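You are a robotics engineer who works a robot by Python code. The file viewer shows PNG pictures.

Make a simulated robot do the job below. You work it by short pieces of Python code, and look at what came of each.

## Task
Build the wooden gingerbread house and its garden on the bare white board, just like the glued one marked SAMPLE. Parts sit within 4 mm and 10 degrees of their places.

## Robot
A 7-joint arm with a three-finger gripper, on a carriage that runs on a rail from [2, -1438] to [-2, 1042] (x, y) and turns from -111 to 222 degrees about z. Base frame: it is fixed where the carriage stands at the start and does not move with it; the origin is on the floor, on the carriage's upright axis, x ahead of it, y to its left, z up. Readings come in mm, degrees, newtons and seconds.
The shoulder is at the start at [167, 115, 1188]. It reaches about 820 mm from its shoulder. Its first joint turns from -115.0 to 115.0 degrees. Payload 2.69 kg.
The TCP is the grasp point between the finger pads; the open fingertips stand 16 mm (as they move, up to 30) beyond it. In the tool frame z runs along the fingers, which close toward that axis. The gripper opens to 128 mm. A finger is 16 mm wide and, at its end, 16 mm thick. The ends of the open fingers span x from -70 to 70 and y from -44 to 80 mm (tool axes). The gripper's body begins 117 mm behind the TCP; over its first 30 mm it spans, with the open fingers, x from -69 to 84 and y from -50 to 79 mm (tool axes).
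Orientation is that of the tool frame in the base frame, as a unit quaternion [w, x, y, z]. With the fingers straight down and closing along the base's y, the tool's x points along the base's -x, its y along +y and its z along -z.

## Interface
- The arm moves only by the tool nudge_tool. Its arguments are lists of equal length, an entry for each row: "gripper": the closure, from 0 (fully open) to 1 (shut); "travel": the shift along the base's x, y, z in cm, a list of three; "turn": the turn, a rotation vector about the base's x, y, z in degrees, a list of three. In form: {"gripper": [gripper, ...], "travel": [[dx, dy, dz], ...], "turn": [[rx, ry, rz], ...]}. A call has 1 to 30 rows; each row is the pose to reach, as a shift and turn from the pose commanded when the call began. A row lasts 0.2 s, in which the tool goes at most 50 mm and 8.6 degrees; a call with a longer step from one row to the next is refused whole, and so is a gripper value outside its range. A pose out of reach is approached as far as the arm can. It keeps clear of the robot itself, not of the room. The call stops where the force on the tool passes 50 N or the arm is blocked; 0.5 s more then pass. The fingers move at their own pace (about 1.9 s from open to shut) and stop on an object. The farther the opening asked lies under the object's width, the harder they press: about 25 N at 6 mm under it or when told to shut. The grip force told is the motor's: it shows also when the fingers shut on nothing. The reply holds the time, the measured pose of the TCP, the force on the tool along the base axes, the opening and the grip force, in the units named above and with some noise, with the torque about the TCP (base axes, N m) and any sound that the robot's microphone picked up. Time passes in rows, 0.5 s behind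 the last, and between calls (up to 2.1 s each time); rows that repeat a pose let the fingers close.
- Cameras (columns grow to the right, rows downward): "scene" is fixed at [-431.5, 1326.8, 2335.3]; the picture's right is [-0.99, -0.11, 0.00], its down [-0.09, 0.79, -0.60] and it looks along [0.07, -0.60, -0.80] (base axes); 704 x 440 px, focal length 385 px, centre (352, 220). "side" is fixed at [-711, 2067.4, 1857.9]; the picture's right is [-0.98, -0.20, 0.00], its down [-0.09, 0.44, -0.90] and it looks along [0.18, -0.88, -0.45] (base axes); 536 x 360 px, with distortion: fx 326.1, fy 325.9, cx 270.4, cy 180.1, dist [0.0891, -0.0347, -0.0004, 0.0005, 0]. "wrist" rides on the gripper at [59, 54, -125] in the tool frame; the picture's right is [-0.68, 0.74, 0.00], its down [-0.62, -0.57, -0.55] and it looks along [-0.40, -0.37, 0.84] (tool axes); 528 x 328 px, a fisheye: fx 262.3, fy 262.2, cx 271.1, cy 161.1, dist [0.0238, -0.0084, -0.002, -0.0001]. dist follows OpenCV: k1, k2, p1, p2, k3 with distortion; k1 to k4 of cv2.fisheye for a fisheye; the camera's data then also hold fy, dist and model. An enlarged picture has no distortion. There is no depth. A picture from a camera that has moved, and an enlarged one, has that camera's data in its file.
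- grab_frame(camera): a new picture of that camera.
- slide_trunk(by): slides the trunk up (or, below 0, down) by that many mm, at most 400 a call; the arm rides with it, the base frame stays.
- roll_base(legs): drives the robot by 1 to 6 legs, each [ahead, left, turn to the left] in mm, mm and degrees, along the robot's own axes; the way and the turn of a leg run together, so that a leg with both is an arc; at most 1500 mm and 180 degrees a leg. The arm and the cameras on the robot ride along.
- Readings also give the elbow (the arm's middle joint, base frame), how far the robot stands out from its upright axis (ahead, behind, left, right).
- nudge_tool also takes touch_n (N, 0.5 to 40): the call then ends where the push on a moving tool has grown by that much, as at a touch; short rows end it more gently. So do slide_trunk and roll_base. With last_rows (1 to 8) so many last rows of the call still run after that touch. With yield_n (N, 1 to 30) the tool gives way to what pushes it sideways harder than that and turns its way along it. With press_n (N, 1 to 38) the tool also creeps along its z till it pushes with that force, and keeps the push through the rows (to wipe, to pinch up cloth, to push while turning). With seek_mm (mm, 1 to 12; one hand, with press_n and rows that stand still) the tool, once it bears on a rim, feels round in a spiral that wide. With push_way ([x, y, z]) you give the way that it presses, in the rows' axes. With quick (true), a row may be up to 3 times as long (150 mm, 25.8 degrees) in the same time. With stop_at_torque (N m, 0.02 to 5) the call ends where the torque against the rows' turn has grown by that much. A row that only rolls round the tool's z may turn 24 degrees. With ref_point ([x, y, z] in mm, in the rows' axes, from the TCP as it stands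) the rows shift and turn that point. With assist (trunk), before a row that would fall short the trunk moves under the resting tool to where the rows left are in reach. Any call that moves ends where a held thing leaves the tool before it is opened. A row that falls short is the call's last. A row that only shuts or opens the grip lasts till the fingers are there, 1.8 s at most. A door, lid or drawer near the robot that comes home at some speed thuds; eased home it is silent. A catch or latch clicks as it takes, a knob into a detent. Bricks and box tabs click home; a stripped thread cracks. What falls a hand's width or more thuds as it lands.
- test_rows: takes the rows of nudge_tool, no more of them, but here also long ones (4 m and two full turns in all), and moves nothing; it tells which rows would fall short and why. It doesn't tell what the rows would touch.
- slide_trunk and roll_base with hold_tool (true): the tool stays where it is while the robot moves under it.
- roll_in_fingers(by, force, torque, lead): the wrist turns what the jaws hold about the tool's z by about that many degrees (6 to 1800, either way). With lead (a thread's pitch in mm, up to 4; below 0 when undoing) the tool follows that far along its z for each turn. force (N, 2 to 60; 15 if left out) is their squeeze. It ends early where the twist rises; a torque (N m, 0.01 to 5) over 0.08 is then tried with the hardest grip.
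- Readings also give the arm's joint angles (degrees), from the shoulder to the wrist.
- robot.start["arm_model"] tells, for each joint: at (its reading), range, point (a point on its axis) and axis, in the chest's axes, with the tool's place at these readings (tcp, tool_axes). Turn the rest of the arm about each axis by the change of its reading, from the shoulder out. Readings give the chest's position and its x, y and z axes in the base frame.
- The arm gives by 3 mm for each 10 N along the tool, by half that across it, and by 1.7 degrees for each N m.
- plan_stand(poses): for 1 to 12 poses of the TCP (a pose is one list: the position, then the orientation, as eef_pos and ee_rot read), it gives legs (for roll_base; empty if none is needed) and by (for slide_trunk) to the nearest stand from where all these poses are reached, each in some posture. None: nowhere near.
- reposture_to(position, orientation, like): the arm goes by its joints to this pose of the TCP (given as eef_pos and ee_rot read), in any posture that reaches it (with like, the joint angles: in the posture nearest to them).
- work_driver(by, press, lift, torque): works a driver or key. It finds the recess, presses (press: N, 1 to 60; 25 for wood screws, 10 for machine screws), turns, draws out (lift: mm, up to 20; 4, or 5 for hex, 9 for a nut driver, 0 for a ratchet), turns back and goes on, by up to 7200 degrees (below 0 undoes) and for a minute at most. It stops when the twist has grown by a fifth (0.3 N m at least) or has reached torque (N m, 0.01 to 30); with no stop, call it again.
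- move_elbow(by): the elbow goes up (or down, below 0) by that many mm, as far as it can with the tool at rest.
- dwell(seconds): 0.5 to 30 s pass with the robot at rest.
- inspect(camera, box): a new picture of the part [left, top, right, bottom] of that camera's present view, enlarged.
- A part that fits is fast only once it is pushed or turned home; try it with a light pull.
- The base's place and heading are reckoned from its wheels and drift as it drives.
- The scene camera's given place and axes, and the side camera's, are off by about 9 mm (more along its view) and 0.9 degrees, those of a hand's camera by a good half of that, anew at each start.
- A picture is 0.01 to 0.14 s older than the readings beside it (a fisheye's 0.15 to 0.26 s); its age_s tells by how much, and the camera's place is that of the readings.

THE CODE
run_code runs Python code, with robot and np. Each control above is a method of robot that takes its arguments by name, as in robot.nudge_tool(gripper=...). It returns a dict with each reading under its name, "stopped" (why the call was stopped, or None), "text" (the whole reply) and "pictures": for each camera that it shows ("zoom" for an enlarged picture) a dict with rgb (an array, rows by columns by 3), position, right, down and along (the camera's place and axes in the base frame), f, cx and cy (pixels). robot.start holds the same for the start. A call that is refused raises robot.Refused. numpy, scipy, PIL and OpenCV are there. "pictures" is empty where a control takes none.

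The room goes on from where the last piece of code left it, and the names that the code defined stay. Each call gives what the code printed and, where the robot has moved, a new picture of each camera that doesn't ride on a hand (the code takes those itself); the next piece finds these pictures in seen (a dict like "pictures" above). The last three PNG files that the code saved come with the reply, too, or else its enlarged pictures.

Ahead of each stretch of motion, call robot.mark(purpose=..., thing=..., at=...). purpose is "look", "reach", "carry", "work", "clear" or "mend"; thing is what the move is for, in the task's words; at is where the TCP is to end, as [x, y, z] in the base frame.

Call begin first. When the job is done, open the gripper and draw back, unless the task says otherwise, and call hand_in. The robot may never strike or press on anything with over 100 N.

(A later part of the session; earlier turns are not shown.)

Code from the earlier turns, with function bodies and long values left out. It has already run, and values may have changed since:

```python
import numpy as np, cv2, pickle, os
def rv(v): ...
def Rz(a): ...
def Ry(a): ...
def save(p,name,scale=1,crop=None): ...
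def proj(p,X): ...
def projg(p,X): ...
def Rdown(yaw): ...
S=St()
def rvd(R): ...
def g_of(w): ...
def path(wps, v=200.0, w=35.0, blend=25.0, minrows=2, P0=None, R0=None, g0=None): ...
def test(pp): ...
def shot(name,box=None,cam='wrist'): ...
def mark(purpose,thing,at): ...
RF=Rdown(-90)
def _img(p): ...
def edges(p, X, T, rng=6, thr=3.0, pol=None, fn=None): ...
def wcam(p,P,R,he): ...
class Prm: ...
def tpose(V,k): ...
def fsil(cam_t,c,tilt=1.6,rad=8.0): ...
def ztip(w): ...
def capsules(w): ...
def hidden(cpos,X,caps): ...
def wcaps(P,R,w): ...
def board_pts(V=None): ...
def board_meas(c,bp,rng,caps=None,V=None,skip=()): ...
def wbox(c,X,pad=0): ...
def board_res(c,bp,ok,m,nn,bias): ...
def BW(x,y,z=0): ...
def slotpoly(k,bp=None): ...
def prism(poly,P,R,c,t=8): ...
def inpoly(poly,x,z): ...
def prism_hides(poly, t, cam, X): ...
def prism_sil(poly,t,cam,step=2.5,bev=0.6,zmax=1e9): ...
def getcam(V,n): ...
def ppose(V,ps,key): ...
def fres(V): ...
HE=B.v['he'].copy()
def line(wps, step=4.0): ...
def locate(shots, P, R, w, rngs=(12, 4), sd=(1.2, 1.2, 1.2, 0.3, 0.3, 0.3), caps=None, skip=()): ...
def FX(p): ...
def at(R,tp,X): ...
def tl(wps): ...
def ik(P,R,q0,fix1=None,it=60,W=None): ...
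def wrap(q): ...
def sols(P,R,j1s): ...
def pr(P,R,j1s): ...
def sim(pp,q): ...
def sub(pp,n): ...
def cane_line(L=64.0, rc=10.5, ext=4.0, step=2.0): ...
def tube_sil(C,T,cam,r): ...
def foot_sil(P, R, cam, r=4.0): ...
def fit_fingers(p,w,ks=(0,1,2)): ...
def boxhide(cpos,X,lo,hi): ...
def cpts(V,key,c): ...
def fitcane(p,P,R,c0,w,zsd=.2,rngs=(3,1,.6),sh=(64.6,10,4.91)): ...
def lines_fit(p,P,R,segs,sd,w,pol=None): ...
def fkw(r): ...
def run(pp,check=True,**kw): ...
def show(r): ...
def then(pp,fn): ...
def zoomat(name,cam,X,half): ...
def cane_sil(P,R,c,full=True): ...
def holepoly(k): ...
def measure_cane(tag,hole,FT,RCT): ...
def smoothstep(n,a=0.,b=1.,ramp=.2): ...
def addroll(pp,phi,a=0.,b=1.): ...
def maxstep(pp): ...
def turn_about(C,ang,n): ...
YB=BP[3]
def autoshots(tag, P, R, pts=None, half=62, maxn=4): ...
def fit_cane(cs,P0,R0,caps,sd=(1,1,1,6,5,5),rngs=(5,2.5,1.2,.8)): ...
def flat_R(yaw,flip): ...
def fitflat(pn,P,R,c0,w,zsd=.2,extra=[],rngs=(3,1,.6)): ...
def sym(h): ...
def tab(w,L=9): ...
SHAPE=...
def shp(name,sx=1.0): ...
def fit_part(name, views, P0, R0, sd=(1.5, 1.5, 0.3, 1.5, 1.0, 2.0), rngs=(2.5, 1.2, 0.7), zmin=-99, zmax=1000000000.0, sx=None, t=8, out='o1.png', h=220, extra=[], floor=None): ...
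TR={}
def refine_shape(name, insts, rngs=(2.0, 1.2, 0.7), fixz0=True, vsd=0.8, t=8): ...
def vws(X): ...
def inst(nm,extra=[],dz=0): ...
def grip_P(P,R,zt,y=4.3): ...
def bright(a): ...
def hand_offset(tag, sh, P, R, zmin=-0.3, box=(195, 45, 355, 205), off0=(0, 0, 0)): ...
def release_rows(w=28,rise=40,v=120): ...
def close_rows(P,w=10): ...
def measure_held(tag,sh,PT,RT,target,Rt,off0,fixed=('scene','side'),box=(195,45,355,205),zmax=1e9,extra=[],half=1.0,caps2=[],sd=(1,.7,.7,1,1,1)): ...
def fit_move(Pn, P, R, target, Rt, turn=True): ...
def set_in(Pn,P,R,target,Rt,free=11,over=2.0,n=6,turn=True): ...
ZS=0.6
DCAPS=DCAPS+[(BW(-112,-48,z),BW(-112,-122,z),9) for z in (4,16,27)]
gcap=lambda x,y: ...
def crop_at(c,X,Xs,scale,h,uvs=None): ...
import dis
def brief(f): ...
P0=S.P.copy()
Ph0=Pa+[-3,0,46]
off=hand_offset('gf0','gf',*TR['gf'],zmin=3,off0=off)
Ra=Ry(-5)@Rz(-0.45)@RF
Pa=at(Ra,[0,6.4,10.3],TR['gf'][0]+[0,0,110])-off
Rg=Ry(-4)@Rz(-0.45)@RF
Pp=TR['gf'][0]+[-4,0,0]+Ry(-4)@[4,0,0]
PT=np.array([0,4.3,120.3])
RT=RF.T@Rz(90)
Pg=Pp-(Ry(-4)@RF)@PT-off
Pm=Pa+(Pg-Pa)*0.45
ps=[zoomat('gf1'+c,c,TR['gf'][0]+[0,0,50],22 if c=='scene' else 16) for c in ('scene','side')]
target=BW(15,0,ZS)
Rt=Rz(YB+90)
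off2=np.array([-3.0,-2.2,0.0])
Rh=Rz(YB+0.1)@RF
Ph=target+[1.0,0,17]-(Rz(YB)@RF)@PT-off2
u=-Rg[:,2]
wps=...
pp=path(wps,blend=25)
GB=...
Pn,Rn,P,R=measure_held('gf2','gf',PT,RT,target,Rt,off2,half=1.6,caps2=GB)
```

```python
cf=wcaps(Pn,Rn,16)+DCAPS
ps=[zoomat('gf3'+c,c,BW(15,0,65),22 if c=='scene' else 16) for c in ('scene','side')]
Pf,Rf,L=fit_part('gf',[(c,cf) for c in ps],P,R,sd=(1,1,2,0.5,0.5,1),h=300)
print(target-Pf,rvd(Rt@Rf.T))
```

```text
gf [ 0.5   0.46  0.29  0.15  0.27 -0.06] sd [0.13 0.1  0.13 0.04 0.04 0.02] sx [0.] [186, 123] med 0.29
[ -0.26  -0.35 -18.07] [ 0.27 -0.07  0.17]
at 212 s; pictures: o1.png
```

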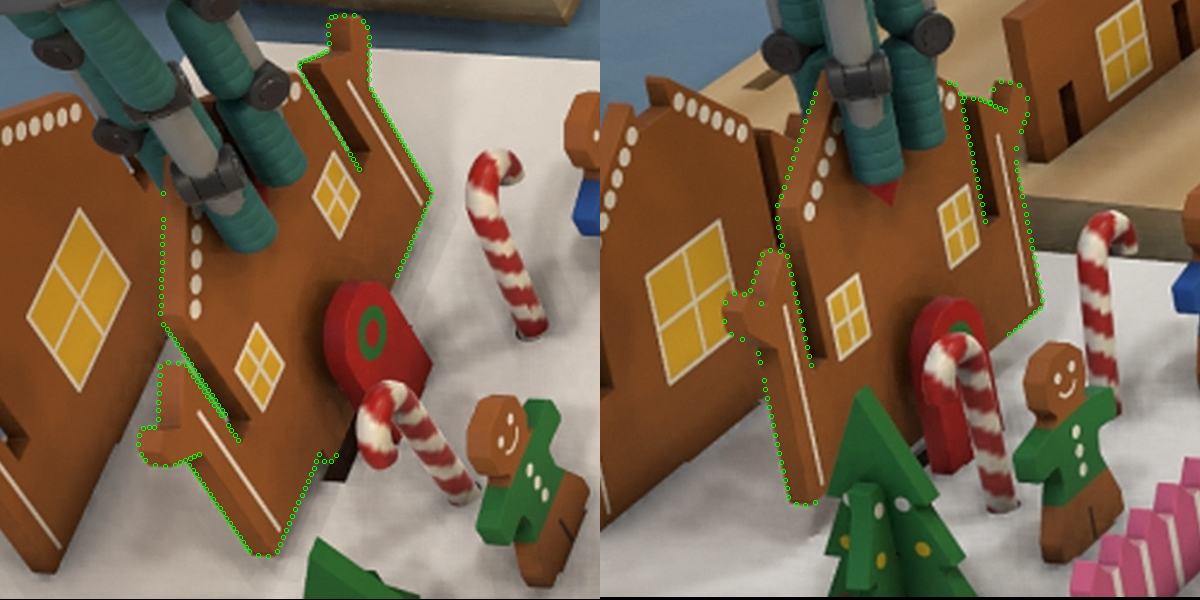

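```python
Pm=(P+Pf)/2
r=set_in(Pn,Pm,R,target,Rt,turn=[0,0,1],n=5)
cf=wcaps(Pn+[0,0,-18],Rn,16)+DCAPS
ps=[zoomat('gf4'+c,c,BW(15,0,50),22 if c=='scene' else 16) for c in ('scene','side')]
Pf,Rf,L=fit_part('gf',[(c,cf) for c in ps],target,Rt,sd=(1,1,2,0.5,0.5,1),zmin=0.5,h=300)
print(Pf-target)
```

```text
cmd now [544.52 335.66 958.85] short of the end by [ 0.    0.   -2.05]
t 214.0 P [544.5 336.1 959.6] fk-cmd [-0.59  0.7   0.  ] [-0.07 -0.27 -0.15] F [-1.0, 0.8, 0.3] T [0.02, -0.01, -0.02] w 15.6 gf 16.0 q [-46.4, 22.6, 44.5, 92.6, -13.3, 49.7, 99.1]
   >> stopped in row 9: the force on the tool changed by as much as was asked; the commanded pose now lies on the row's line, as far along as the tool got
end above the aim by 0.05
gf [-0.05 -0.1   0.37  0.25  0.06 -0.24] sd [0.16 0.14 0.15 0.07 0.05 0.03] sx [0.] [144, 110] med 0.4
[ 0.11 -0.05  0.37]
at 214 s; pictures: scene, side, o1.png
```

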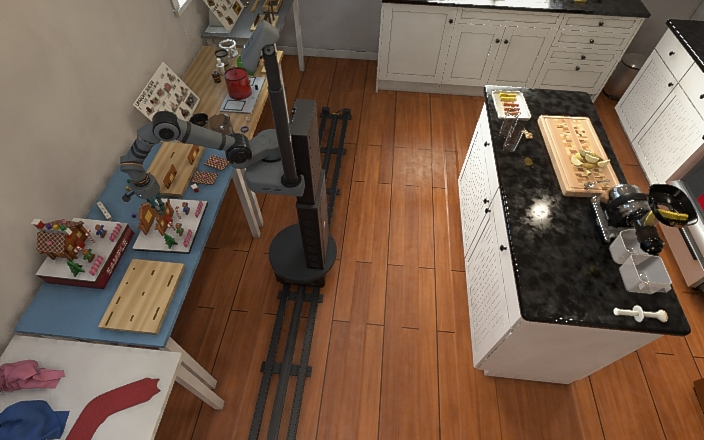

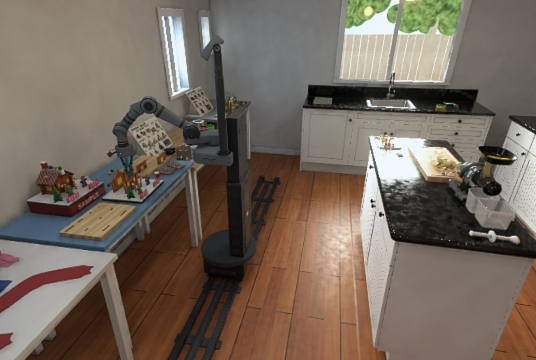

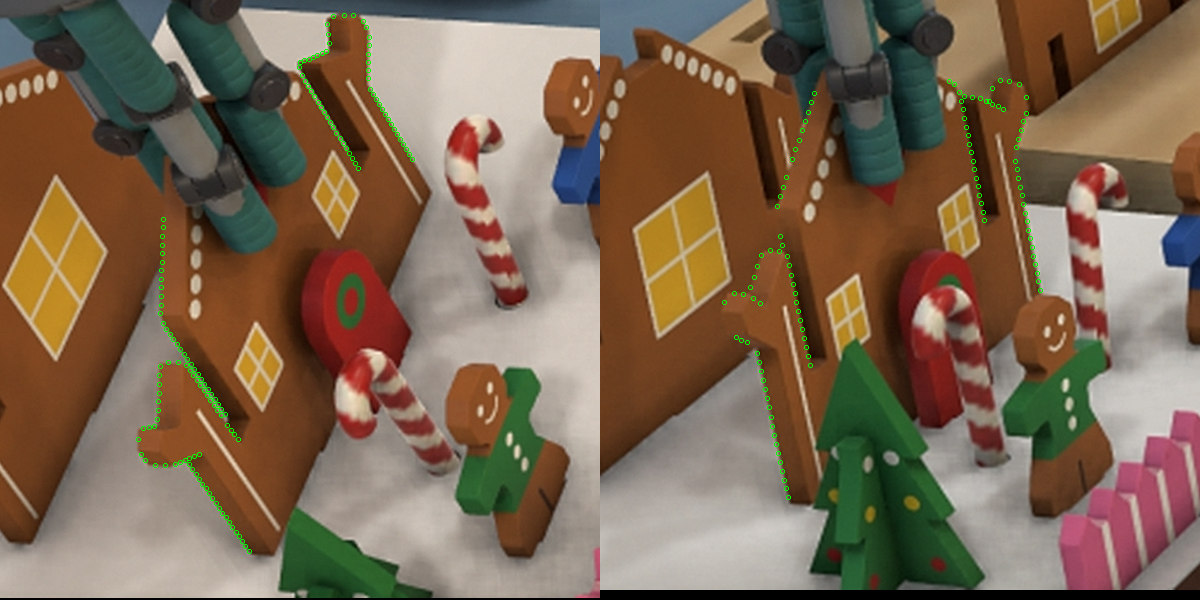

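```python
for j in robot.start['arm_model']['joints'] if 'joints' in robot.start['arm_model'] else [robot.start['arm_model']]: print(j)
print(S.last['text'])
for w in (16,24):
    for c in capsules(w): print(w,c)
print(SHAPE['wall'])
for yaw in (-178,2):
  for y in (55,-55):
    Rw=Rdown(yaw); Pw=grip_P(BW(55,y,ZS),Rw,57)
    pp=path([(S.P+[0,0,120],None),(Pw+[0,0,120],Rw),(Pw,Rw)])
    print(yaw,y,test(pp))
```

```text
{'at': [-47.22, -55.7, 18.95, 111.84, -15.33, 57.47, 87.57], 'range': [[-112.0, 112.0], [-135.0, 135.0], [-18.0, 155.0], [2.0, 147.0], [-164.0, 164.0], [-164.0, 164.0], [-172.0, 172.0]], 'point': [[60.0, 0.0, -100.0], [166.6, 115.2, -20.0], [166.6, 115.2, 0.0], [138.4, 238.5, 260.2], [120.6, 315.9, 238.1], [93.8, 432.9, 134.5], [93.8, 432.9, 64.5]], 'axis': [[0.0, 0.0, -1.0], [0.0, 0.0, -1.0], [-0.9747, -0.2234, 0.0], [-0.9747, -0.2234, 0.0], [-0.1692, 0.7379, -0.6533], [-0.8652, 0.0367, -0.5001], [-0.0001, 0.0001, -1.0]], 'slides': [False, False, False, False, False, False, False], 'tcp': [93.8, 432.9, -145.5], 'tool_axes': [[-1.0, 0.0, 0.0001], [0.0, 1.0, 0.0001], [-0.0001, 0.0001, -1.0]]}
time: 214.0
eef_pos: [544.5, 336.1, 959.6]
ee_rot: [0.002, 0.695, 0.719, 0.001]
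ft_force: [-1.0, 0.8, 0.3]
wrist_torque: [0.02, -0.01, -0.02]
width: 15.6
grip_force: 16.0
joint angles: [-46.4, 22.6, 44.5, 92.6, -13.3, 49.7, 99.1]
elbow: [374.4, 261.5, 1387.4]
joints allow a turn about the tool's z of: [80.0, -280.0]
trunk travel left (down, up): [-824.0, 166.0]
robot x, y, heading: [-2.1, 53.4, 0.2]
stands out: [621.0, 218.0, 1198.0, 1703.0]
chest position: [0.2, 55.4, 1207.6]
chest axes: [[1.0, 0.0031, 0.0002], [-0.0031, 1.0, 0.0], [-0.0002, 0.0, 1.0]]
stopped in row 9: the force on the tool changed by as much as was asked; the commanded pose now lies on the row's line, as far along as the tool got
16 (array([ 0.  , 16.6 , 25.21]), array([ 0.  , 17.6 , -7.79]), 9.5)
16 (array([  0.  ,  20.6 , -11.79]), array([  0.  ,  22.6 , -52.79]), 14.5)
16 (array([  0.  ,  22.6 , -52.79]), array([   0.,   32., -125.]), 12)
16 (array([-14.38,  -8.3 ,  25.21]), array([-15.24,  -8.8 ,  -7.79]), 9.5)
16 (array([-17.84, -10.3 , -11.79]), array([-19.57, -11.3 , -52.79]), 14.5)
16 (array([-19.57, -11.3 , -52.79]), array([ -27.71,  -16.  , -125.  ]), 12)
16 (array([14.38, -8.3 , 25.21]), array([15.24, -8.8 , -7.79]), 9.5)
16 (array([ 17.84, -10.3 , -11.79]), array([ 19.57, -11.3 , -52.79]), 14.5)
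16 (array([ 19.57, -11.3 , -52.79]), array([  27.71,  -16.  , -125.  ]), 12)
24 (array([ 0.  , 20.6 , 25.86]), array([ 0.  , 21.6 , -7.14]), 9.5)
24 (array([  0.  ,  24.6 , -11.14]), array([  0.  ,  26.6 , -52.14]), 14.5)
24 (array([  0.  ,  26.6 , -52.14]), array([   0.,   32., -125.]), 12)
24 (array([-17.84, -10.3 ,  25.86]), array([-18.71, -10.8 ,  -7.14]), 9.5)
24 (array([-21.3 , -12.3 , -11.14]), array([-23.04, -13.3 , -52.14]), 14.5)
24 (array([-23.04, -13.3 , -52.14]), array([ -27.71,  -16.  , -125.  ]), 12)
24 (array([ 17.84, -10.3 ,  25.86]), array([ 18.71, -10.8 ,  -7.14]), 9.5)
24 (array([ 21.3 , -12.3 , -11.14]), array([ 23.04, -13.3 , -52.14]), 14.5)
24 (array([ 23.04, -13.3 , -52.14]), array([  27.71,  -16.  , -125.  ]), 12)
[(np.float64(36.0822129539238), np.float64(2.548665001683914e-09)), (np.float64(35.6314508618095), np.float64(41.610868263831335)), (np.float64(44.4614764227605), np.float64(41.641673764131994)), (np.float64(44.52077556206457), np.float64(1.5480210052458858e-10)), (np.float64(59.87237244460516), np.float64(5.9908449284924205e-09)), (np.float64(59.871388047467335), np.float64(77.02318332194452)), (np.float64(-59.871388047467335), np.float64(77.02318332194452)), (np.float64(-59.87237244460516), np.float64(5.9908449284924205e-09)), (np.float64(-44.52077556206457), np.float64(1.5480210052458858e-10)), (np.float64(-44.4614764227605), np.float64(41.641673764131994)), (np.float64(-35.6314508618095), np.float64(41.610868263831335)), (np.float64(-36.0822129539238), np.float64(2.548665001683914e-09))]
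-178 55 every row is in reach
-178 -55 every row is in reach
2 55 every row is in reach
2 -55 every row is in reach
at 214 s; pictures: scene, side
```

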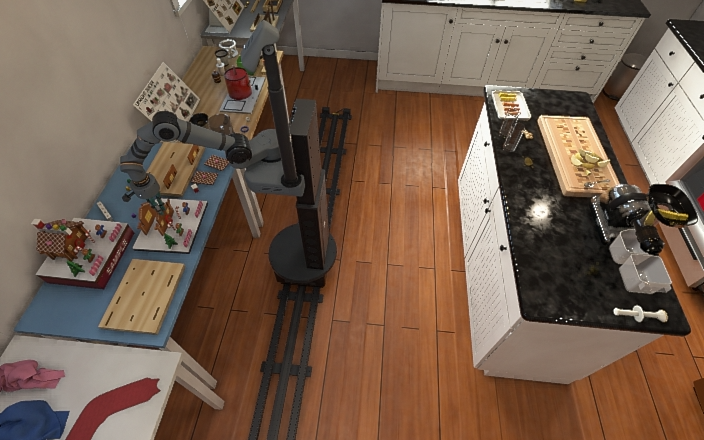

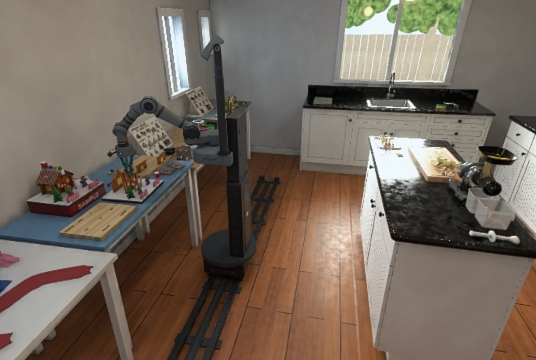

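```python
off=np.array([-2.8,-3.3,-1.5])
Rg=Rz(-0.2)@RF
Pg=grip_P(TR['w1'][0],RF,57)-off
Pa=Pg+[-1.2,0,0]
P0=S.P.copy()
wps=[(P0+[0,0,64],None,g_of(29),130),(np.array([P0[0]+28,215,1022]),Rg,None,220),(Pa+[0,12,55],Rg,None,200),(Pa+[0,0,30],Rg,None,120),(Pa,Rg,None,80)]
pp=[(P0,S.R,g_of(29))]+path(wps,g0=g_of(29),blend=20)
print(len(pp),maxstep(pp),test(pp))
for a in pp: print(a[0])
mark('clear','front gable',P0+[0,0,60])
r=run(pp[:4])
mark('reach','side wall',Pg)
r=run(pp[4:])
off=hand_offset('w10','wall',*TR['w1'],zmin=23,off0=off,box=(165,15,385,235))
```

```text
15 (np.float64(42.0), np.float64(0.8)) every row is in reach
[544.52 335.66 958.85]
[544.52 335.66 968.82]
[544.52 335.66 992.8 ]
[ 545.2   332.73 1015.82]
[ 552.03  303.31 1022.6 ]
[ 561.52  262.4  1022.33]
[ 571.34  222.16 1020.86]
[ 582.82  188.82 1011.28]
[595.87 155.64 997.73]
[608.91 122.48 984.17]
[621.02  90.97 970.1 ]
[624.69  74.76 951.57]
[624.7   70.4  933.88]
[624.7   70.32 918.94]
[624.7   70.32 912.75]
t 215.7 P [ 545.4  331.9 1019.2] fk-cmd [ 0.15 -0.53 -0.07] [-0.06 -0.33 -0.16] F [-0.6, 0.3, 0.9] T [0.03, 0.0, 0.02] w 29.0 gf 0.1 q [-44.7, 20.9, 37.6, 90.4, -16.5, 60.5, 95.9]
t 218.4 P [623.9  70.  914.4] fk-cmd [-0.07  1.48 -0.58] [-0.25 -0.12  0.07] F [0.4, 0.1, -0.9] T [0.01, -0.01, 0.03] w 29.0 gf 0.0 q [-22.6, 28.7, 52.5, 88.9, -12.0, 44.7, 72.9]
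wall [-1.04  0.72 -0.85  0.57 -0.1  -0.28] sd [0.1  0.26 0.76 0.28 0.11 0.09] sx [-0.] [69] med 0.2
hand offset [-2.28 -2.22 -0.65]
at 218 s; pictures: scene, side, o1.png
```

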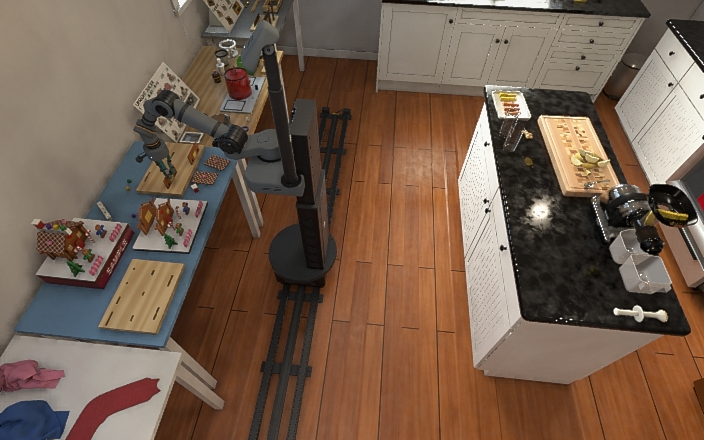

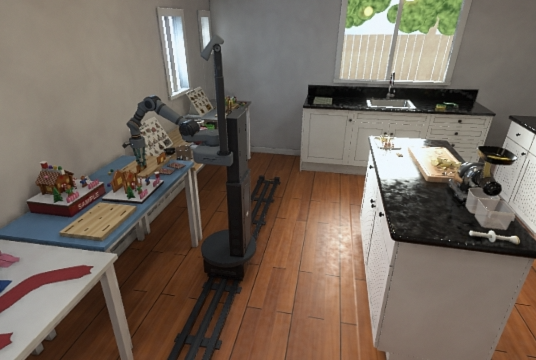

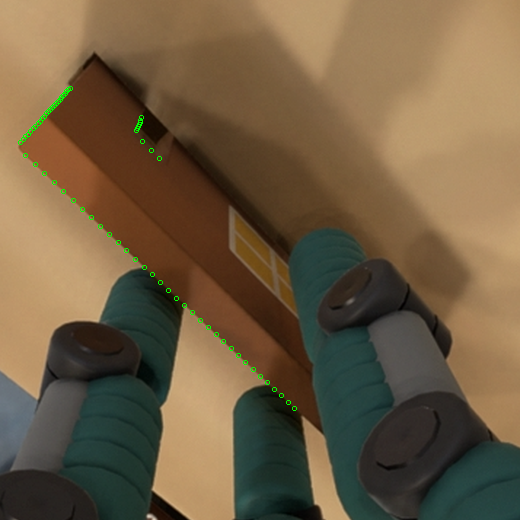

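```python
def plate_caps(sh,P,R,step=6,r=6):
    poly=np.array(SHAPE[sh],float); out=[]
    for z in np.arange(max(poly[:,1].min(),0)+2,poly[:,1].max(),step):
        xs=[]
        for a,b in zip(poly,np.roll(poly,-1,0)):
            if (a[1]-z)*(b[1]-z)<0: xs.append(a[0]+(z-a[1])/(b[1]-a[1])*(b[0]-a[0]))
        xs.sort()
        for x0,x1 in zip(xs[::2],xs[1::2]):
            out.append((P+R@[x0+2,0,z],P+R@[x1-2,0,z],r))
    return out
RB=Rz(YB)
def toB(X): return RB.T@(np.array(X)-BW(0,0,0))
GP={'gf':(BW(15,0,ZS),Rz(YB+90)),'gb':(BW(95,0,ZS),Rz(YB+90))}
def meas_gables(tag,caps=[]):
    ims=[]
    for k,x,o in (('gf',15,'gb'),('gb',95,'gf')):
        ps=[zoomat(tag+k+c,c,BW(x,0,55),22 if c=='scene' else 16) for c in ('scene','side')]
        cf=DCAPS+plate_caps(o,*GP[o])+caps
        P,R,L=fit_part(k,[(c,cf) for c in ps],BW(x,0,ZS),Rz(YB+90),sd=(0.6,0.6,0.3,1.5,0.2,1),zmin=0.5,h=230,out=None)
        GP[k]=(P,R); ims.append(L.im)
        print(k,[toB(P+R@[y,0,z]).round(2).tolist() for y,z in((-55,42),(-55,90),(55,42),(55,90),(0,120))])
    save(np.vstack(ims),'o1.png')
meas_gables('g1')
```

```text
gf [-0.31 -0.12  0.13  0.    0.03 -0.21] sd [0.12 0.11 0.1  0.05 0.05 0.03] sx [0.] [186, 134] med 0.3
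gf [[14.93, -55.29, 42.76], [14.93, -55.26, 90.76], [15.32, 54.71, 42.7], [15.32, 54.74, 90.7], [15.13, -0.24, 120.73]]
gb [ 0.68 -0.15  0.13 -0.    0.09  0.09] sd [0.13 0.12 0.11 0.06 0.05 0.03] sx [0.] [160, 113] med 0.36
gb [[95.24, -54.26, 42.81], [95.23, -54.19, 90.81], [95.07, 55.74, 42.65], [95.06, 55.81, 90.65], [95.14, 0.86, 120.73]]
at 218 s; pictures: o1.png
```

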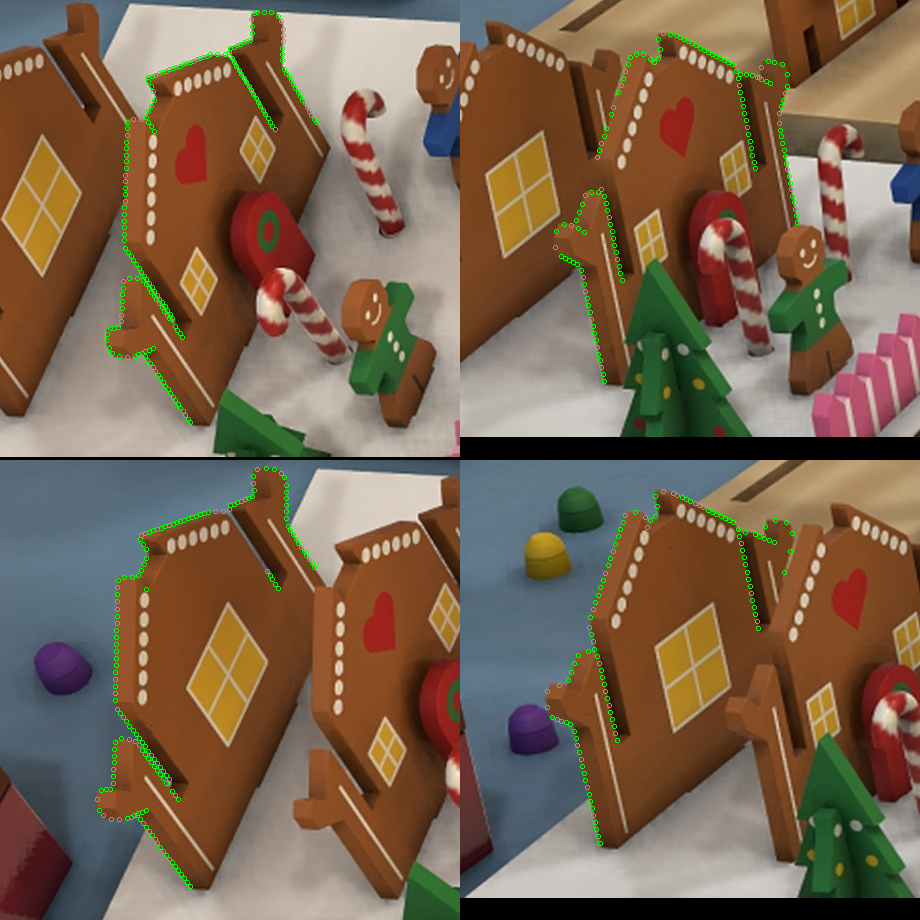

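```python
Rg=Rz(-0.3)@RF
Pg=grip_P(TR['w1'][0],RF,57)-off+[0.3,0,0]
print(Pg-S.P)
PT=np.array([0,4.3,85.3]); RT=RF.T@Rz(90)
r=run([(Pg,Rg,g_of(20)),(Pg,Rg,g_of(10)),(Pg,Rg,g_of(10))])
assert 13<r['width']<19.5
def wall_target(s):
    a=GP['gf'][0]+GP['gf'][1]@[55*s,0,70]; b=GP['gb'][0]+GP['gb'][1]@[55*s,0,70]
    c=(a+b)/2; c[2]=BW(0,0,ZS)[2]
    return c,np.degrees(np.arctan2(*(b-a)[1::-1]))
target,yw=wall_target(-1); print(toB(target),yw)
Rh=Rdown(yw); Rt=Rh@RT
off2=np.array([-2.5,-1.7,1.0])
Ph=target+[0,0,103]-Rh@PT-off2
wps=[(Pg+[0,0,30],Rg,None,65),(Pg+[-4,15,85],Rz(22)@Rg,None,150),(np.array([Ph[0]+8,200,Ph[2]+8]),Rh,None,200),(Ph+[0,-12,4],Rh,None,120),(Ph,Rh,None,60)]
pp=path(wps,blend=22,w=40)
print(len(pp),maxstep(pp),test(pp))
for a in pp: print(a[0],rvd(a[1]@Rg.T).round(0))
```

```text
[ 0.98 -1.08 -0.85]
t 219.7 P [625.2  68.7 914.3] fk-cmd [0.09 0.4  0.44] [-0.22 -0.16  0.16] F [-0.3, 0.2, 0.0] T [0.02, -0.01, 0.0] w 15.5 gf 14.7 q [-22.3, 28.6, 52.6, 88.6, -12.0, 44.9, 72.6]
   >> mean force: [-0.08, -0.21, 1.22]
[ 55.08 -54.74   0.6 ] 2.7333400678207673
20 (np.float64(22.9), np.float64(8.0)) every row is in reach
[625.68  69.25 916.03] [ 0.  0. -0.]
[625.68  69.25 927.56] [ 0.  0. -0.]
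[625.53  69.79 940.67] [0. 0. 1.]
[624.49  73.7  958.21] [0. 0. 7.]
[623.09  78.97 977.55] [ 0.  0. 14.]
[621.48  85.47 994.28] [ 0.  0. 22.]
[ 619.13   96.67 1000.96] [ 0.  0. 30.]
[ 616.59  109.1  1005.02] [ 0.  0. 37.]
[ 614.05  121.52 1009.08] [ 0.  0. 45.]
[ 611.5   133.95 1013.14] [ 0.  0. 53.]
[ 608.82  147.03 1017.42] [ 0.  0. 61.]
[ 606.28  159.45 1021.48] [ 0.  0. 68.]
[ 603.73  171.88 1025.54] [ 0.  0. 76.]
[ 601.19  184.3  1029.6 ] [ 0.  0. 83.]
[ 598.63  197.45 1033.28] [ 0.  0. 90.]
[ 595.94  216.79 1033.69] [ 0.  0. 93.]
[ 593.17  239.48 1032.33] [ 0.  0. 93.]
[ 590.7   260.98 1030.71] [ 0.  0. 93.]
[ 589.98  274.17 1027.93] [ 0.  0. 93.]
[ 589.97  277.8  1026.73] [ 0.  0. 93.]
at 220 s; pictures: scene, side
```

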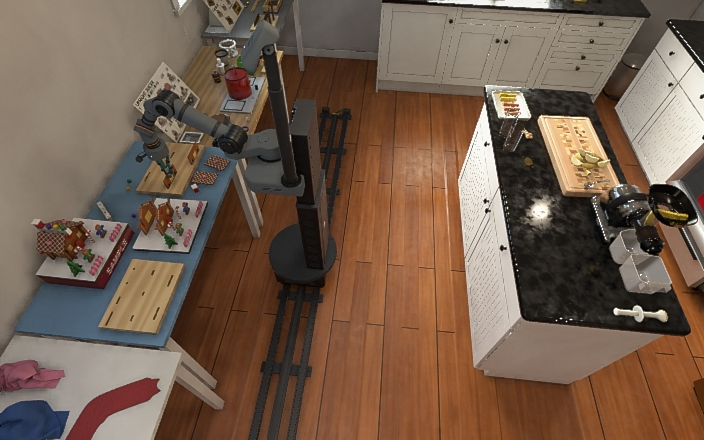

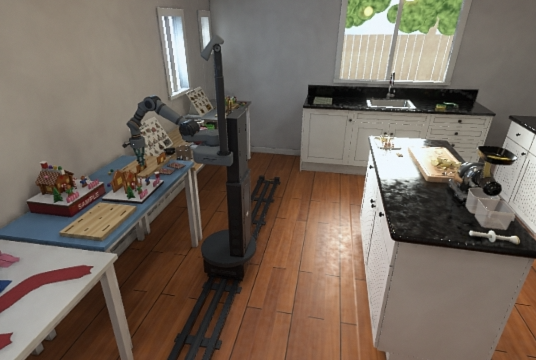

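```python
mark('carry','side wall',Ph-[0,0,103])
r=run(pp)
import cv2
from scipy import ndimage as ndi
_SD={}
def sdf(sh):
    key=(sh,str(SHAPE[sh]))
    if key not in _SD:
        poly=np.array(SHAPE[sh],float); lo=poly.min(0)-12; n=((poly.max(0)+12-lo)*4).astype(int)
        m=np.zeros((n[1],n[0]),np.uint8); cv2.fillPoly(m,[np.round((poly-lo)*4*16).astype(np.int32)],1,shift=4)
        _SD[key]=(lo,(ndi.distance_transform_edt(m)-ndi.distance_transform_edt(1-m))/4)
    return _SD[key]
def prism_hides(o,W,sh,P,R,t,margin):
    lo,D=sdf(sh); a=R.T@(o-P); b=(W-P)@R; d=b-a; L=np.linalg.norm(d,axis=1)
    h=t/2+margin
    dy=np.where(np.abs(d[:,1])<1e-6,1e-6,d[:,1])
    s0=(-h-a[1])/dy; s1=(h-a[1])/dy
    sa=np.clip(np.minimum(s0,s1),0,None); sb=np.minimum(np.maximum(s0,s1),1-(1.0 if margin<0 else 2.5)/L)
    sa=np.maximum(sa,1-320/L)
    hid=np.zeros(len(W),bool)
    for f in np.linspace(0,1,25):
        q=a+d*(sa+(sb-sa)*f)[:,None]
        v=ndi.map_coordinates(D,[(q[:,2]-lo[1])*4,(q[:,0]-lo[0])*4],order=1,cval=-50)
        hid|=(v>-margin)&(sb>sa)
    return hid
def multi_fit(parts,views,tool=None,rngs=(2.5,1.2,0.7),out='o1.png',h=230,look=None,span=150,w=None,wsg=1.0):
    # parts: name->dict(sh,P,R,sd,t,zmin,zmax,held); views: (picture, 'w'|'f'); tool: (P,R,sd)
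    L=Prm()
    for k,q in parts.items(): L.add(k,np.zeros(6),np.maximum(q.get('sd',[1e-3]*6),1e-3))
    if tool is not None: L.add('tool',np.zeros(6),tool[2])
    w=S.last['width'] if w is None else w
    def tpose(v): return tool[0]+v['tool'][:3],rv(v['tool'][3:])@tool[1]
    def pose(v,k):
        q=parts[k]; P,R=q['P']+q['R']@v[k][:3],q['R']@rv(v[k][3:])
        if q.get('held'):
            Pn,Rn=tpose(v); return Pn+Rn@P,Rn@R
        return P,R
    def cam(v,i):
        p,kind=views[i]
        return wcam(p,*tpose(v),HE) if kind=='w' else p
    for rng in rngs:
        M=[]
        for i,(p,kind) in enumerate(views):
            c=cam(L.v,i); caps=list(DCAPS)
            if tool is not None:
                Pn,Rn=tpose(L.v); caps+=wcaps(Pn,Rn,w)
                if kind!='w': caps+=[(Pn+Rn@[0,0,-125],Pn+Rn@[0,0,-290],56)]
            for k,q in parts.items():
                if q.get('nofit'): continue
                P,R=pose(L.v,k); t=q.get('t',8)
                sc=c['f']/np.linalg.norm(P+R@[0,0,q.get('zc',40)]-c['position'])
                X,T=prism_sil(SHAPE[q['sh']],t,R.T@(c['position']-P),step=max(1.5,5/sc),zmax=q.get('zmax',1e9))
                W=P+X@R.T
                keep=(X[:,2]>q.get('zmin',-99))&~hidden(c['position'],W,caps)&((W-c['position'])@c['along']>20)
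                for k2,q2 in parts.items():
                    keep&=~prism_hides(c['position'],W,q2['sh'],*pose(L.v,k2),q2.get('t',8),-0.4 if k2==k else 1.5)
                if keep.sum()<2: continue
                X,T,W=X[keep],T[keep],W[keep]
                ok,m,nn=edges(c,W,T@R.T,rng=max(2,rng*sc),thr=3)
                if ok.any(): M.append((i,k,X[ok],m[ok],nn[ok],max(0.6,0.13*sc)*(wsg if kind=='w' else 1)))
        def res(v):
            o=[]; cs={}
            for i,k,X,m,nn,sg in M:
                if i not in cs: cs[i]=cam(v,i)
                P,R=pose(v,k); o.append(((proj(cs[i],P+X@R.T)-m)*nn).sum(1)/sg)
            return np.concatenate(o)
        L.solve(res,loss='cauchy')
    for k in L.v: print(k,L.v[k],'sd',L.sd[k],[(i,len(X)) for i,kk,X,*_ in M if kk==k])
    print('med',np.median(np.abs(L.r)).round(2))
    if out:
        ims=[]
        for i in range(len(views)):
            c=cam(L.v,i); Ws=[pose(L.v,k)[0]+X@pose(L.v,k)[1].T for ii,k,X,*_ in M if ii==i]
            im=np.ascontiguousarray(c['rgb']).copy(); s=2*h/im.shape[0]
            im=cv2.resize(im,None,fx=s,fy=s,interpolation=cv2.INTER_AREA if s<1 else cv2.INTER_CUBIC)
            for W in Ws:
                for u in proj(c,W): cv2.circle(im,tuple(np.round(((u+0.5)*s-0.5)*16).astype(int).tolist()),16,(0,255,0),-1,cv2.LINE_AA,4)
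            ims.append(im)
        H=max(a.shape[0] for a in ims); ims=[np.pad(a,((0,H-a.shape[0]),(0,0),(0,0))) for a in ims]
        if len(ims)>2:
            n=(len(ims)+1)//2; a,b=np.hstack(ims[:n]),np.hstack(ims[n:]); Wd=max(a.shape[1],b.shape[1])
            L.im=np.vstack([np.pad(x,((0,0),(0,Wd-x.shape[1]),(0,0))) for x in (a,b)])
        else: L.im=np.hstack(ims)
        save(L.im,out)
    L.pose={k:pose(L.v,k) for k in parts}
    if tool is not None: L.tool=tpose(L.v)
    return L
def wshot(name,box):
    p=shot(name,box); _img(p); return p
def gparts(sd=(0.3,0.3,0.1,0.2,0.05,0.2)):
    return {k:dict(sh=k,P=GP[k][0],R=GP[k][1],sd=sd,zmin=0.5) for k in ('gf','gb')}
vs=[(wshot('w11a',(130,0,290,160)),'w'),(wshot('w11b',(240,60,400,220)),'w')]+[(zoomat('w11'+c,c,BW(55,-40,110),22 if c=='scene' else 16),'f') for c in ('scene','side')]
parts=gparts(); parts['wall']=dict(sh='wall',P=PT,R=RT,sd=(1,0.5,1,0.7,0.7,0.7),held=True)
L=multi_fit(parts,vs,(S.P+off2,S.R,(1.5,1.5,1.5,0.3,0.3,0.3)))
P,R=L.pose['wall']; Pn,Rn=L.tool
print('off',Pn-S.P,'to go',RB.T@(target-P),'turn',RB.T@rvd(Rt@R.T))
```

```text
t 224.3 P [ 588.9  276.9 1027.9] fk-cmd [-1.28 -0.03 -1.47] [0.29 0.04 0.01] F [-0.7, -0.1, 0.5] T [-0.01, 0.0, -0.04] w 15.5 gf 14.8 q [-24.4, 2.7, 38.2, 86.6, -17.2, 64.6, 1.4]
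Traceback (most recent call last):
  File "code116", line 94, in <module>
    L=multi_fit(parts,vs,(S.P+off2,S.R,(1.5,1.5,1.5,0.3,0.3,0.3)))
  File "code116", line 52, in multi_fit
    X,T=prism_sil(SHAPE[q['sh']],t,R.T@(c['position']-P),step=max(1.5,5/sc),zmax=q.get('zmax',1e9))
        ~~~~~~~~~^^^^^^^^^^^^^^^^^^^^^^^^^^^^^^^^^^^^^^^^^^^^^^^^^^^^^^^^^^^^^^^^^^^^^^^^^^^^^^^^^^
TypeError: prism_hides() missing 3 required positional arguments: 'R', 't', and 'margin'
at 224 s; pictures: scene, side, 594_zoom.png, 595_zoom.png, 596_zoom.png
```

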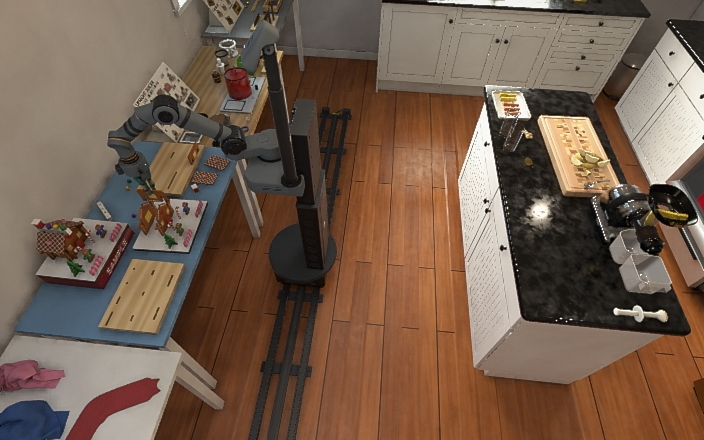

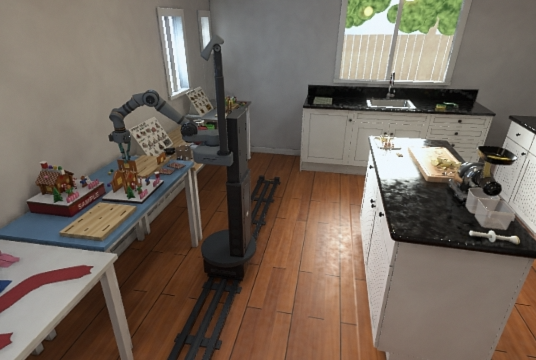

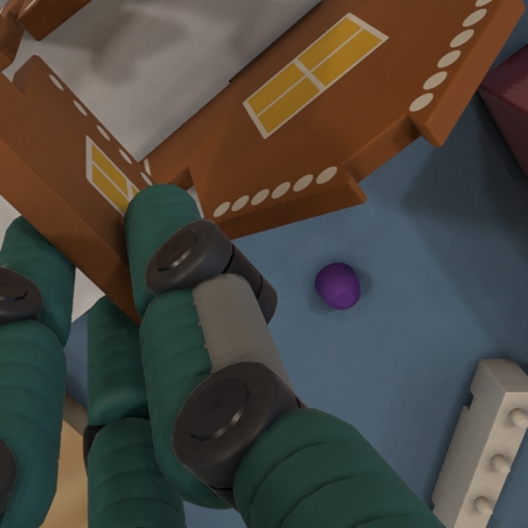

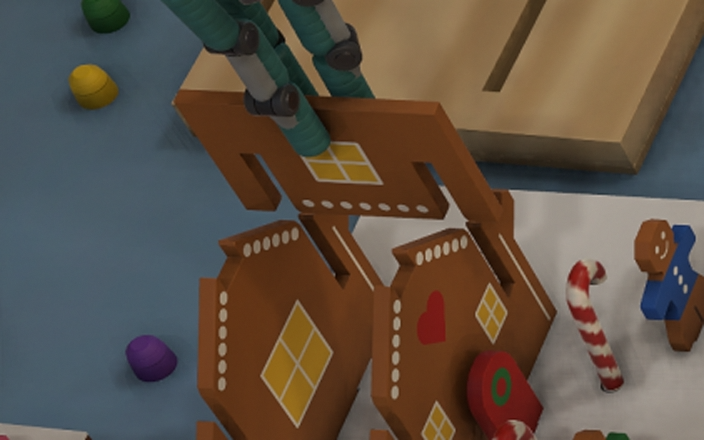

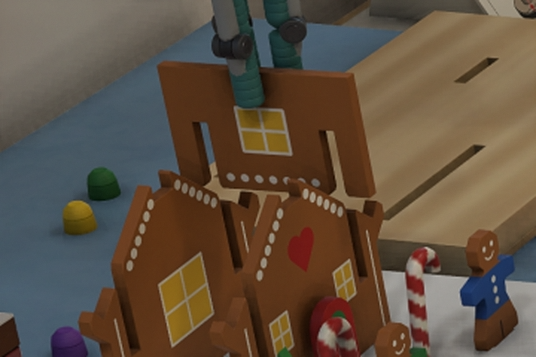

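```python
brief(prism_sil)
import types
mine={'prism_hides','sdf','_SD','RB','GP','toB','GB','u','Pp','Pm','Pf','Rf','plate_caps','wshot','gparts','parts','vs','brief','cf','ps','rel','P0','P1','Pa','Ra','Rg','Pg','j','c','w','y','yaw','Rw','Pw','yw','a','n','f','k','v','p'}
for n,f in list(globals().items()):
    if isinstance(f,types.FunctionType) and f.__globals__ is globals():
        used={i.argval for i in dis.get_instructions(f) if i.opname=='LOAD_GLOBAL'}&mine
        if used: print(n,used)
```

```text
prism_sil : np .array + NULL|self poly float call2 =>poly; np .sum + NULL|self poly None None b_slice2 0 b_tuple2 [] np .roll + NULL|self poly None None b_slice2 1 b_tuple2 [] -1 call2 * poly None None b_slice2 1 b_tuple2 [] np .roll + NULL|self poly None None b_slice2 0 b_tuple2 [] -1 call2 * - call1 =>A, A; 0 compare_op:bool(>) jif_false poly jump_forward poly None None -1 b_slice3 [] =>poly; b_list0 =>X; b_list0 =>T; b_list0 =>MM; len + NULL poly call1 =>n; b_list0 =>NN; range + NULL n call1 get_iter for_iter =>i; poly, i 1 + n % [] poly, i [] - =>e, e; np .linalg .norm + NULL|self e call1 / =>e, NN; .append + NULL|self np .array + NULL|self e 1 [] 0 e 0 [] unary_negative b_list3 call1 call1 pop_top jump_backward end_for pop_top MM T X bev cam step zmax b_tuple7 <code> make_function set_function_attribute =>add; range + NULL n call1 get_iter for_iter =>i; poly, i [] poly, i 1 + n % [] =>b, a; (1, -1) get_iter for_iter =>s, add; np .array + NULL|self a 0 [] s, t * 2 / a 1 [] b_list3 call1 np .array + NULL|self b 0 [] s, t * 2 / b 1 [] b_list3 call1 NN, i [] np .array + NULL|self 0 s 0.0 b_list3 call1 call4 pop_top jump_backward end_for pop_top np .cross + NULL|self NN, i 1 - [] NN, i [] call2 1 [] 0 compare_op:bool(<) jif_true jump_backward add np .array + NULL|self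 a 0 [] t unary_negative 2 / a 1 [] b_list3 call1 np .array + NULL|self a 0 [] t 2 / a 1 [] b_list3 call1 NN, i 1 - [] NN, i [] call4 pop_top jump_backward end_for pop_top np .array + NULL|self X call1 =>X; np .array + NULL|self T call1 =>T; prism_hides + NULL poly, t cam X 0.8 np .array + NULL|self MM call1 * + call4 unary_invert =>k; X cam - =>d; d np .linalg .norm + NULL|self d 1 ('axis',) call2 None None b_slice2 None b_tuple2 [] /= =>d; k k &= =>k; X k [] T k [] b_tuple2 return_value

prism_hides {'sdf'}
prism_sil {'prism_hides'}
toB {'RB'}
meas_gables {'toB', 'plate_caps', 'GP'}
wall_target {'GP'}
sdf {'_SD'}
multi_fit {'prism_hides'}
gparts {'GP'}
at 224 s; pictures: none, as the robot has not moved
```

```python
_part_hides=prism_hides
def _inpoly(poly,q):
    x,y=q[:,0][:,None],q[:,1][:,None]; a=poly[None]; b=np.roll(poly,-1,0)[None]
    dy=b[...,1]-a[...,1]; dy=np.where(np.abs(dy)<1e-12,1e-12,dy)
    return ((((a[...,1]>y)!=(b[...,1]>y))&(x<a[...,0]+(y-a[...,1])/dy*(b[...,0]-a[...,0]))).sum(1)%2)==1
def prism_hides(*A):
    if len(A)!=4: return _part_hides(*A)
    poly,t,cam,X=A; poly=np.array(poly,float); X=np.atleast_2d(X)
    d=cam-X; Ln=np.linalg.norm(d,axis=1); dy=np.where(np.abs(d[:,1])<1e-6,1e-6,d[:,1])
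    s0=(-t/2-X[:,1])/dy; s1=(t/2-X[:,1])/dy
    sa=np.clip(np.minimum(s0,s1),0,None); sb=np.minimum(np.maximum(s0,s1),np.minimum(1,220/Ln))
    hid=np.zeros(len(X),bool)
    for f in np.linspace(0.01,0.99,30):
        q=X+d*(sa+(sb-sa)*f)[:,None]; hid|=_inpoly(poly,q[:,[0,2]])&(sb>sa)
    return hid
vs=[(wshot('w11a',(130,0,290,160)),'w'),(wshot('w11b',(240,40,420,200)),'w')]+[(zoomat('w11'+c,c,BW(55,-40,110),22 if c=='scene' else 16),'f') for c in ('scene','side')]
L=multi_fit(parts,vs,(S.P+off2,S.R,(1.5,1.5,1.5,0.3,0.3,0.3)))
P,R=L.pose['wall']; Pn,Rn=L.tool
print('off',Pn-S.P,'to go',RB.T@(target-P),'turn',RB.T@rvd(Rt@R.T))
```

```text
gf [-0.1   0.04 -0.05  0.    0.03  0.03] sd [0.08 0.09 0.06 0.04 0.04 0.03] [(0, 86), (1, 95), (2, 110), (3, 115)]
gb [ 0.02  0.42  0.02  0.21 -0.02  0.09] sd [0.08 0.1  0.07 0.05 0.03 0.03] [(1, 145), (2, 100), (3, 96)]
wall [ 0.2   0.05 -2.33  0.21 -0.24 -0.42] sd [0.03 0.04 0.13 0.03 0.03 0.04] [(0, 161), (1, 63), (2, 174), (3, 141)]
tool [-0.12 -0.8  -1.23  0.18 -0.04  0.13] sd [0.07 0.09 0.12 0.04 0.04 0.04] []
med 0.31
off [-2.62 -2.5  -0.23] to go [  0.28   0.58 -99.45] turn [ 0.04 -0.19  0.29]
at 224 s; pictures: o1.png
```

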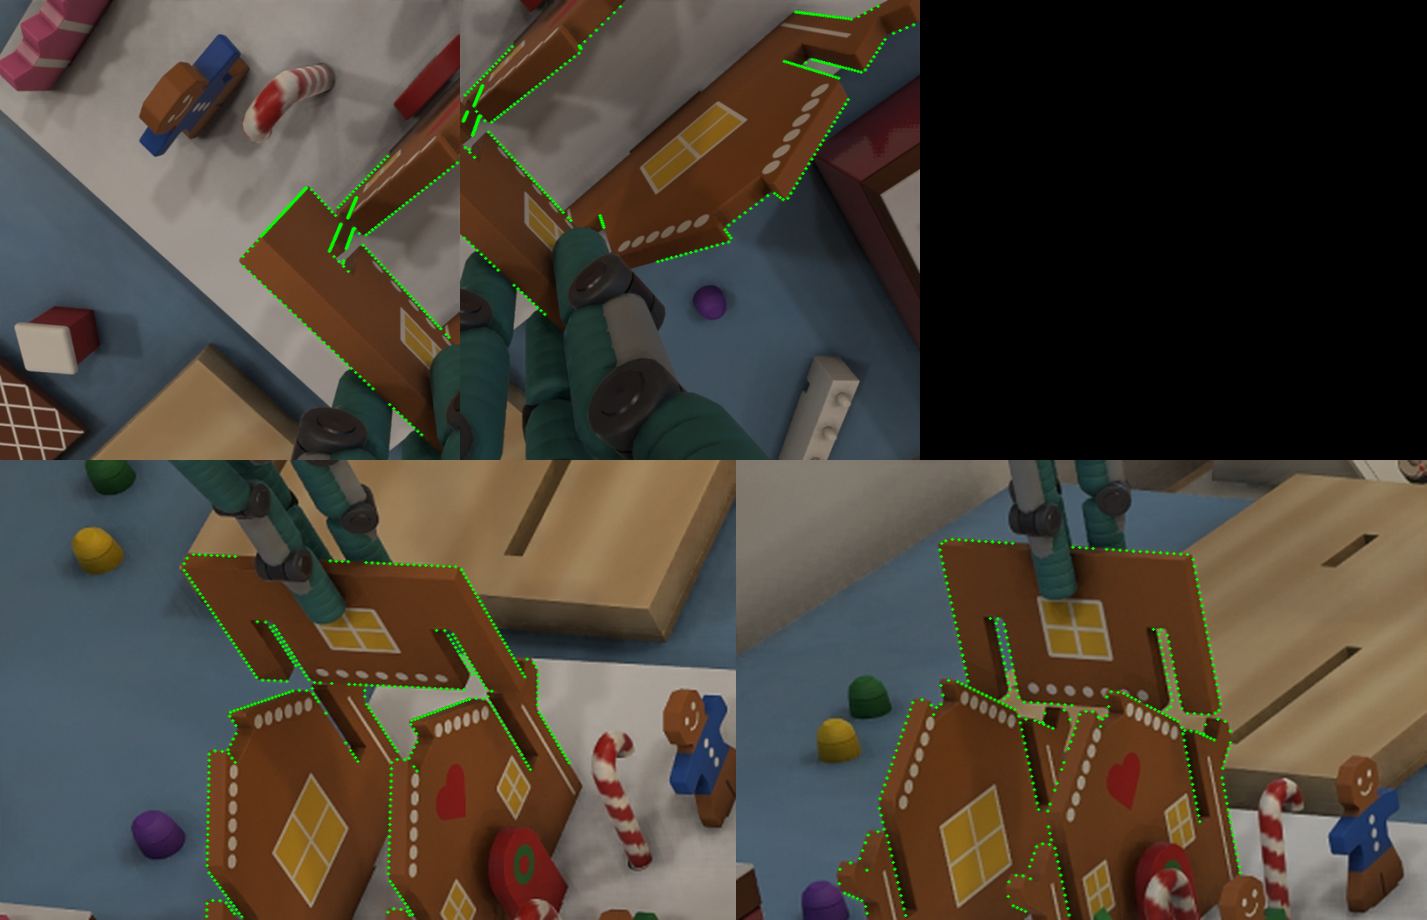

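```python
LV={}
def keepviews(tag,Pn,Rn,items):
    full=wcam(wshot(tag+'full',None),Pn,Rn,HE)
    for k,(X,half) in items.items():
        X=np.array(X,float)
        if (X-full['position'])@full['along']<10: continue
        u,v=projg(full,X)[0]
        if not(8<u<520 and 8<v<320): print(k,'not in view',u,v); continue
        b=[max(u-half,0),max(v-half,0),min(u+half,528),min(v+half,328)]
        LV.setdefault(k,[]).append(wcam(wshot(tag+k,b),Pn,Rn,HE))
LOOSE={'ridge':((885,297,835),60),'purple':((738.5,300.5,830),27),'yellow':((845,135.5,830),27),'green':((862.5,84,830),27),'chim':((490,112,840),30),'roofA':((479.5,16,828),55),'roofB':((448,-103,828),50)}
keepviews('kv1',Pn,Rn,LOOSE)
save(np.hstack([cv2.resize(np.ascontiguousarray(LV[k][-1]['rgb']),(300,300)) for k in LV]),'o2.png')
print(list(LV))
Pe,Re=fit_move(Pn,P,R,target,Rt,True)
pp=line([(Pe+[0,0,95],Re,2.5),(Pe+[0,0,57],None,4.8)])
r=run(pp,touch_n=3.5)
def meas_wall(tag,s,zb,Pn0,Rn0,Pin,Rin,boxes=((130,0,290,160),(240,40,420,200))):
    vs=[(wshot(tag+'w%d'%i,b),'w') for i,b in enumerate(boxes)]+[(zoomat(tag+c,c,BW(55,40*s,max(zb+10,60)),22 if c=='scene' else 16),'f') for c in ('scene','side')]
    parts=gparts(); parts.update(FIXED); parts['wall']=dict(sh='wall',P=Pin,R=Rin,sd=(0.3,0.2,0.5,0.3,0.3,0.3),held=True,zmin=0.5 if zb<3 else -1)
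    L=multi_fit(parts,vs,(Pn0,Rn0,(1.,1.,1.,0.3,0.3,0.3)))
    P,R=L.pose['wall']; Pn,Rn=L.tool
    print('off',Pn-S.P,'to go',RB.T@(target-P),'turn',RB.T@rvd(Rt@R.T))
    for k,x in(('gf',-40),('gb',40)):
        Pk,Rk=L.pose[k]; X=Pk+Rk@[55*s,0,70]; print(k,'slot in wall frame',R.T@(X-P))
    return L,P,R,Pn,Rn
FIXED={}
Pin,Rin=Rn.T@(P-Pn),Rn.T@R; offn=Pn-Ph; dR=Rn@Rh.T
L,P,R,Pn,Rn=meas_wall('w12',-1,57,S.P+offn,dR@S.R,Pin,Rin)
```

```text
['ridge', 'purple', 'yellow', 'green', 'chim', 'roofA', 'roofB']
t 226.8 P [590.  275.6 986.5] fk-cmd [-1.24 -0.08 -0.54] [ 0.22 -0.22 -0.14] F [-0.3, 0.6, -0.8] T [0.01, 0.0, 0.0] w 15.5 gf 15.5 q [-24.9, 3.2, 42.2, 90.1, -14.5, 55.1, 4.3]
gf [-0.59 -0.79 -0.15 -0.39  0.08 -0.06] sd [0.09 0.09 0.07 0.05 0.04 0.03] [(0, 40), (1, 52), (2, 136), (3, 112)]
gb [ 0.27  0.39  0.1   0.2  -0.1   0.12] sd [0.08 0.1  0.07 0.05 0.04 0.04] [(1, 132), (2, 131), (3, 97)]
wall [-0.13  0.14 -0.83 -0.18  0.15 -0.03] sd [0.04 0.03 0.12 0.03 0.04 0.04] [(0, 132), (1, 47), (2, 99), (3, 70)]
tool [ 1.26  0.35  2.41 -0.46  0.43 -0.18] sd [0.07 0.08 0.1  0.05 0.04 0.04] []
med 0.5
off [-1.36 -2.15  2.18] to go [ -0.73   0.52 -58.55] turn [ 0.27 -0.29  0.21]
gf slot in wall frame [40.7   0.18 11.32]
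gb slot in wall frame [-39.33  -0.76  11.87]
at 227 s; pictures: scene, side, o1.png
```

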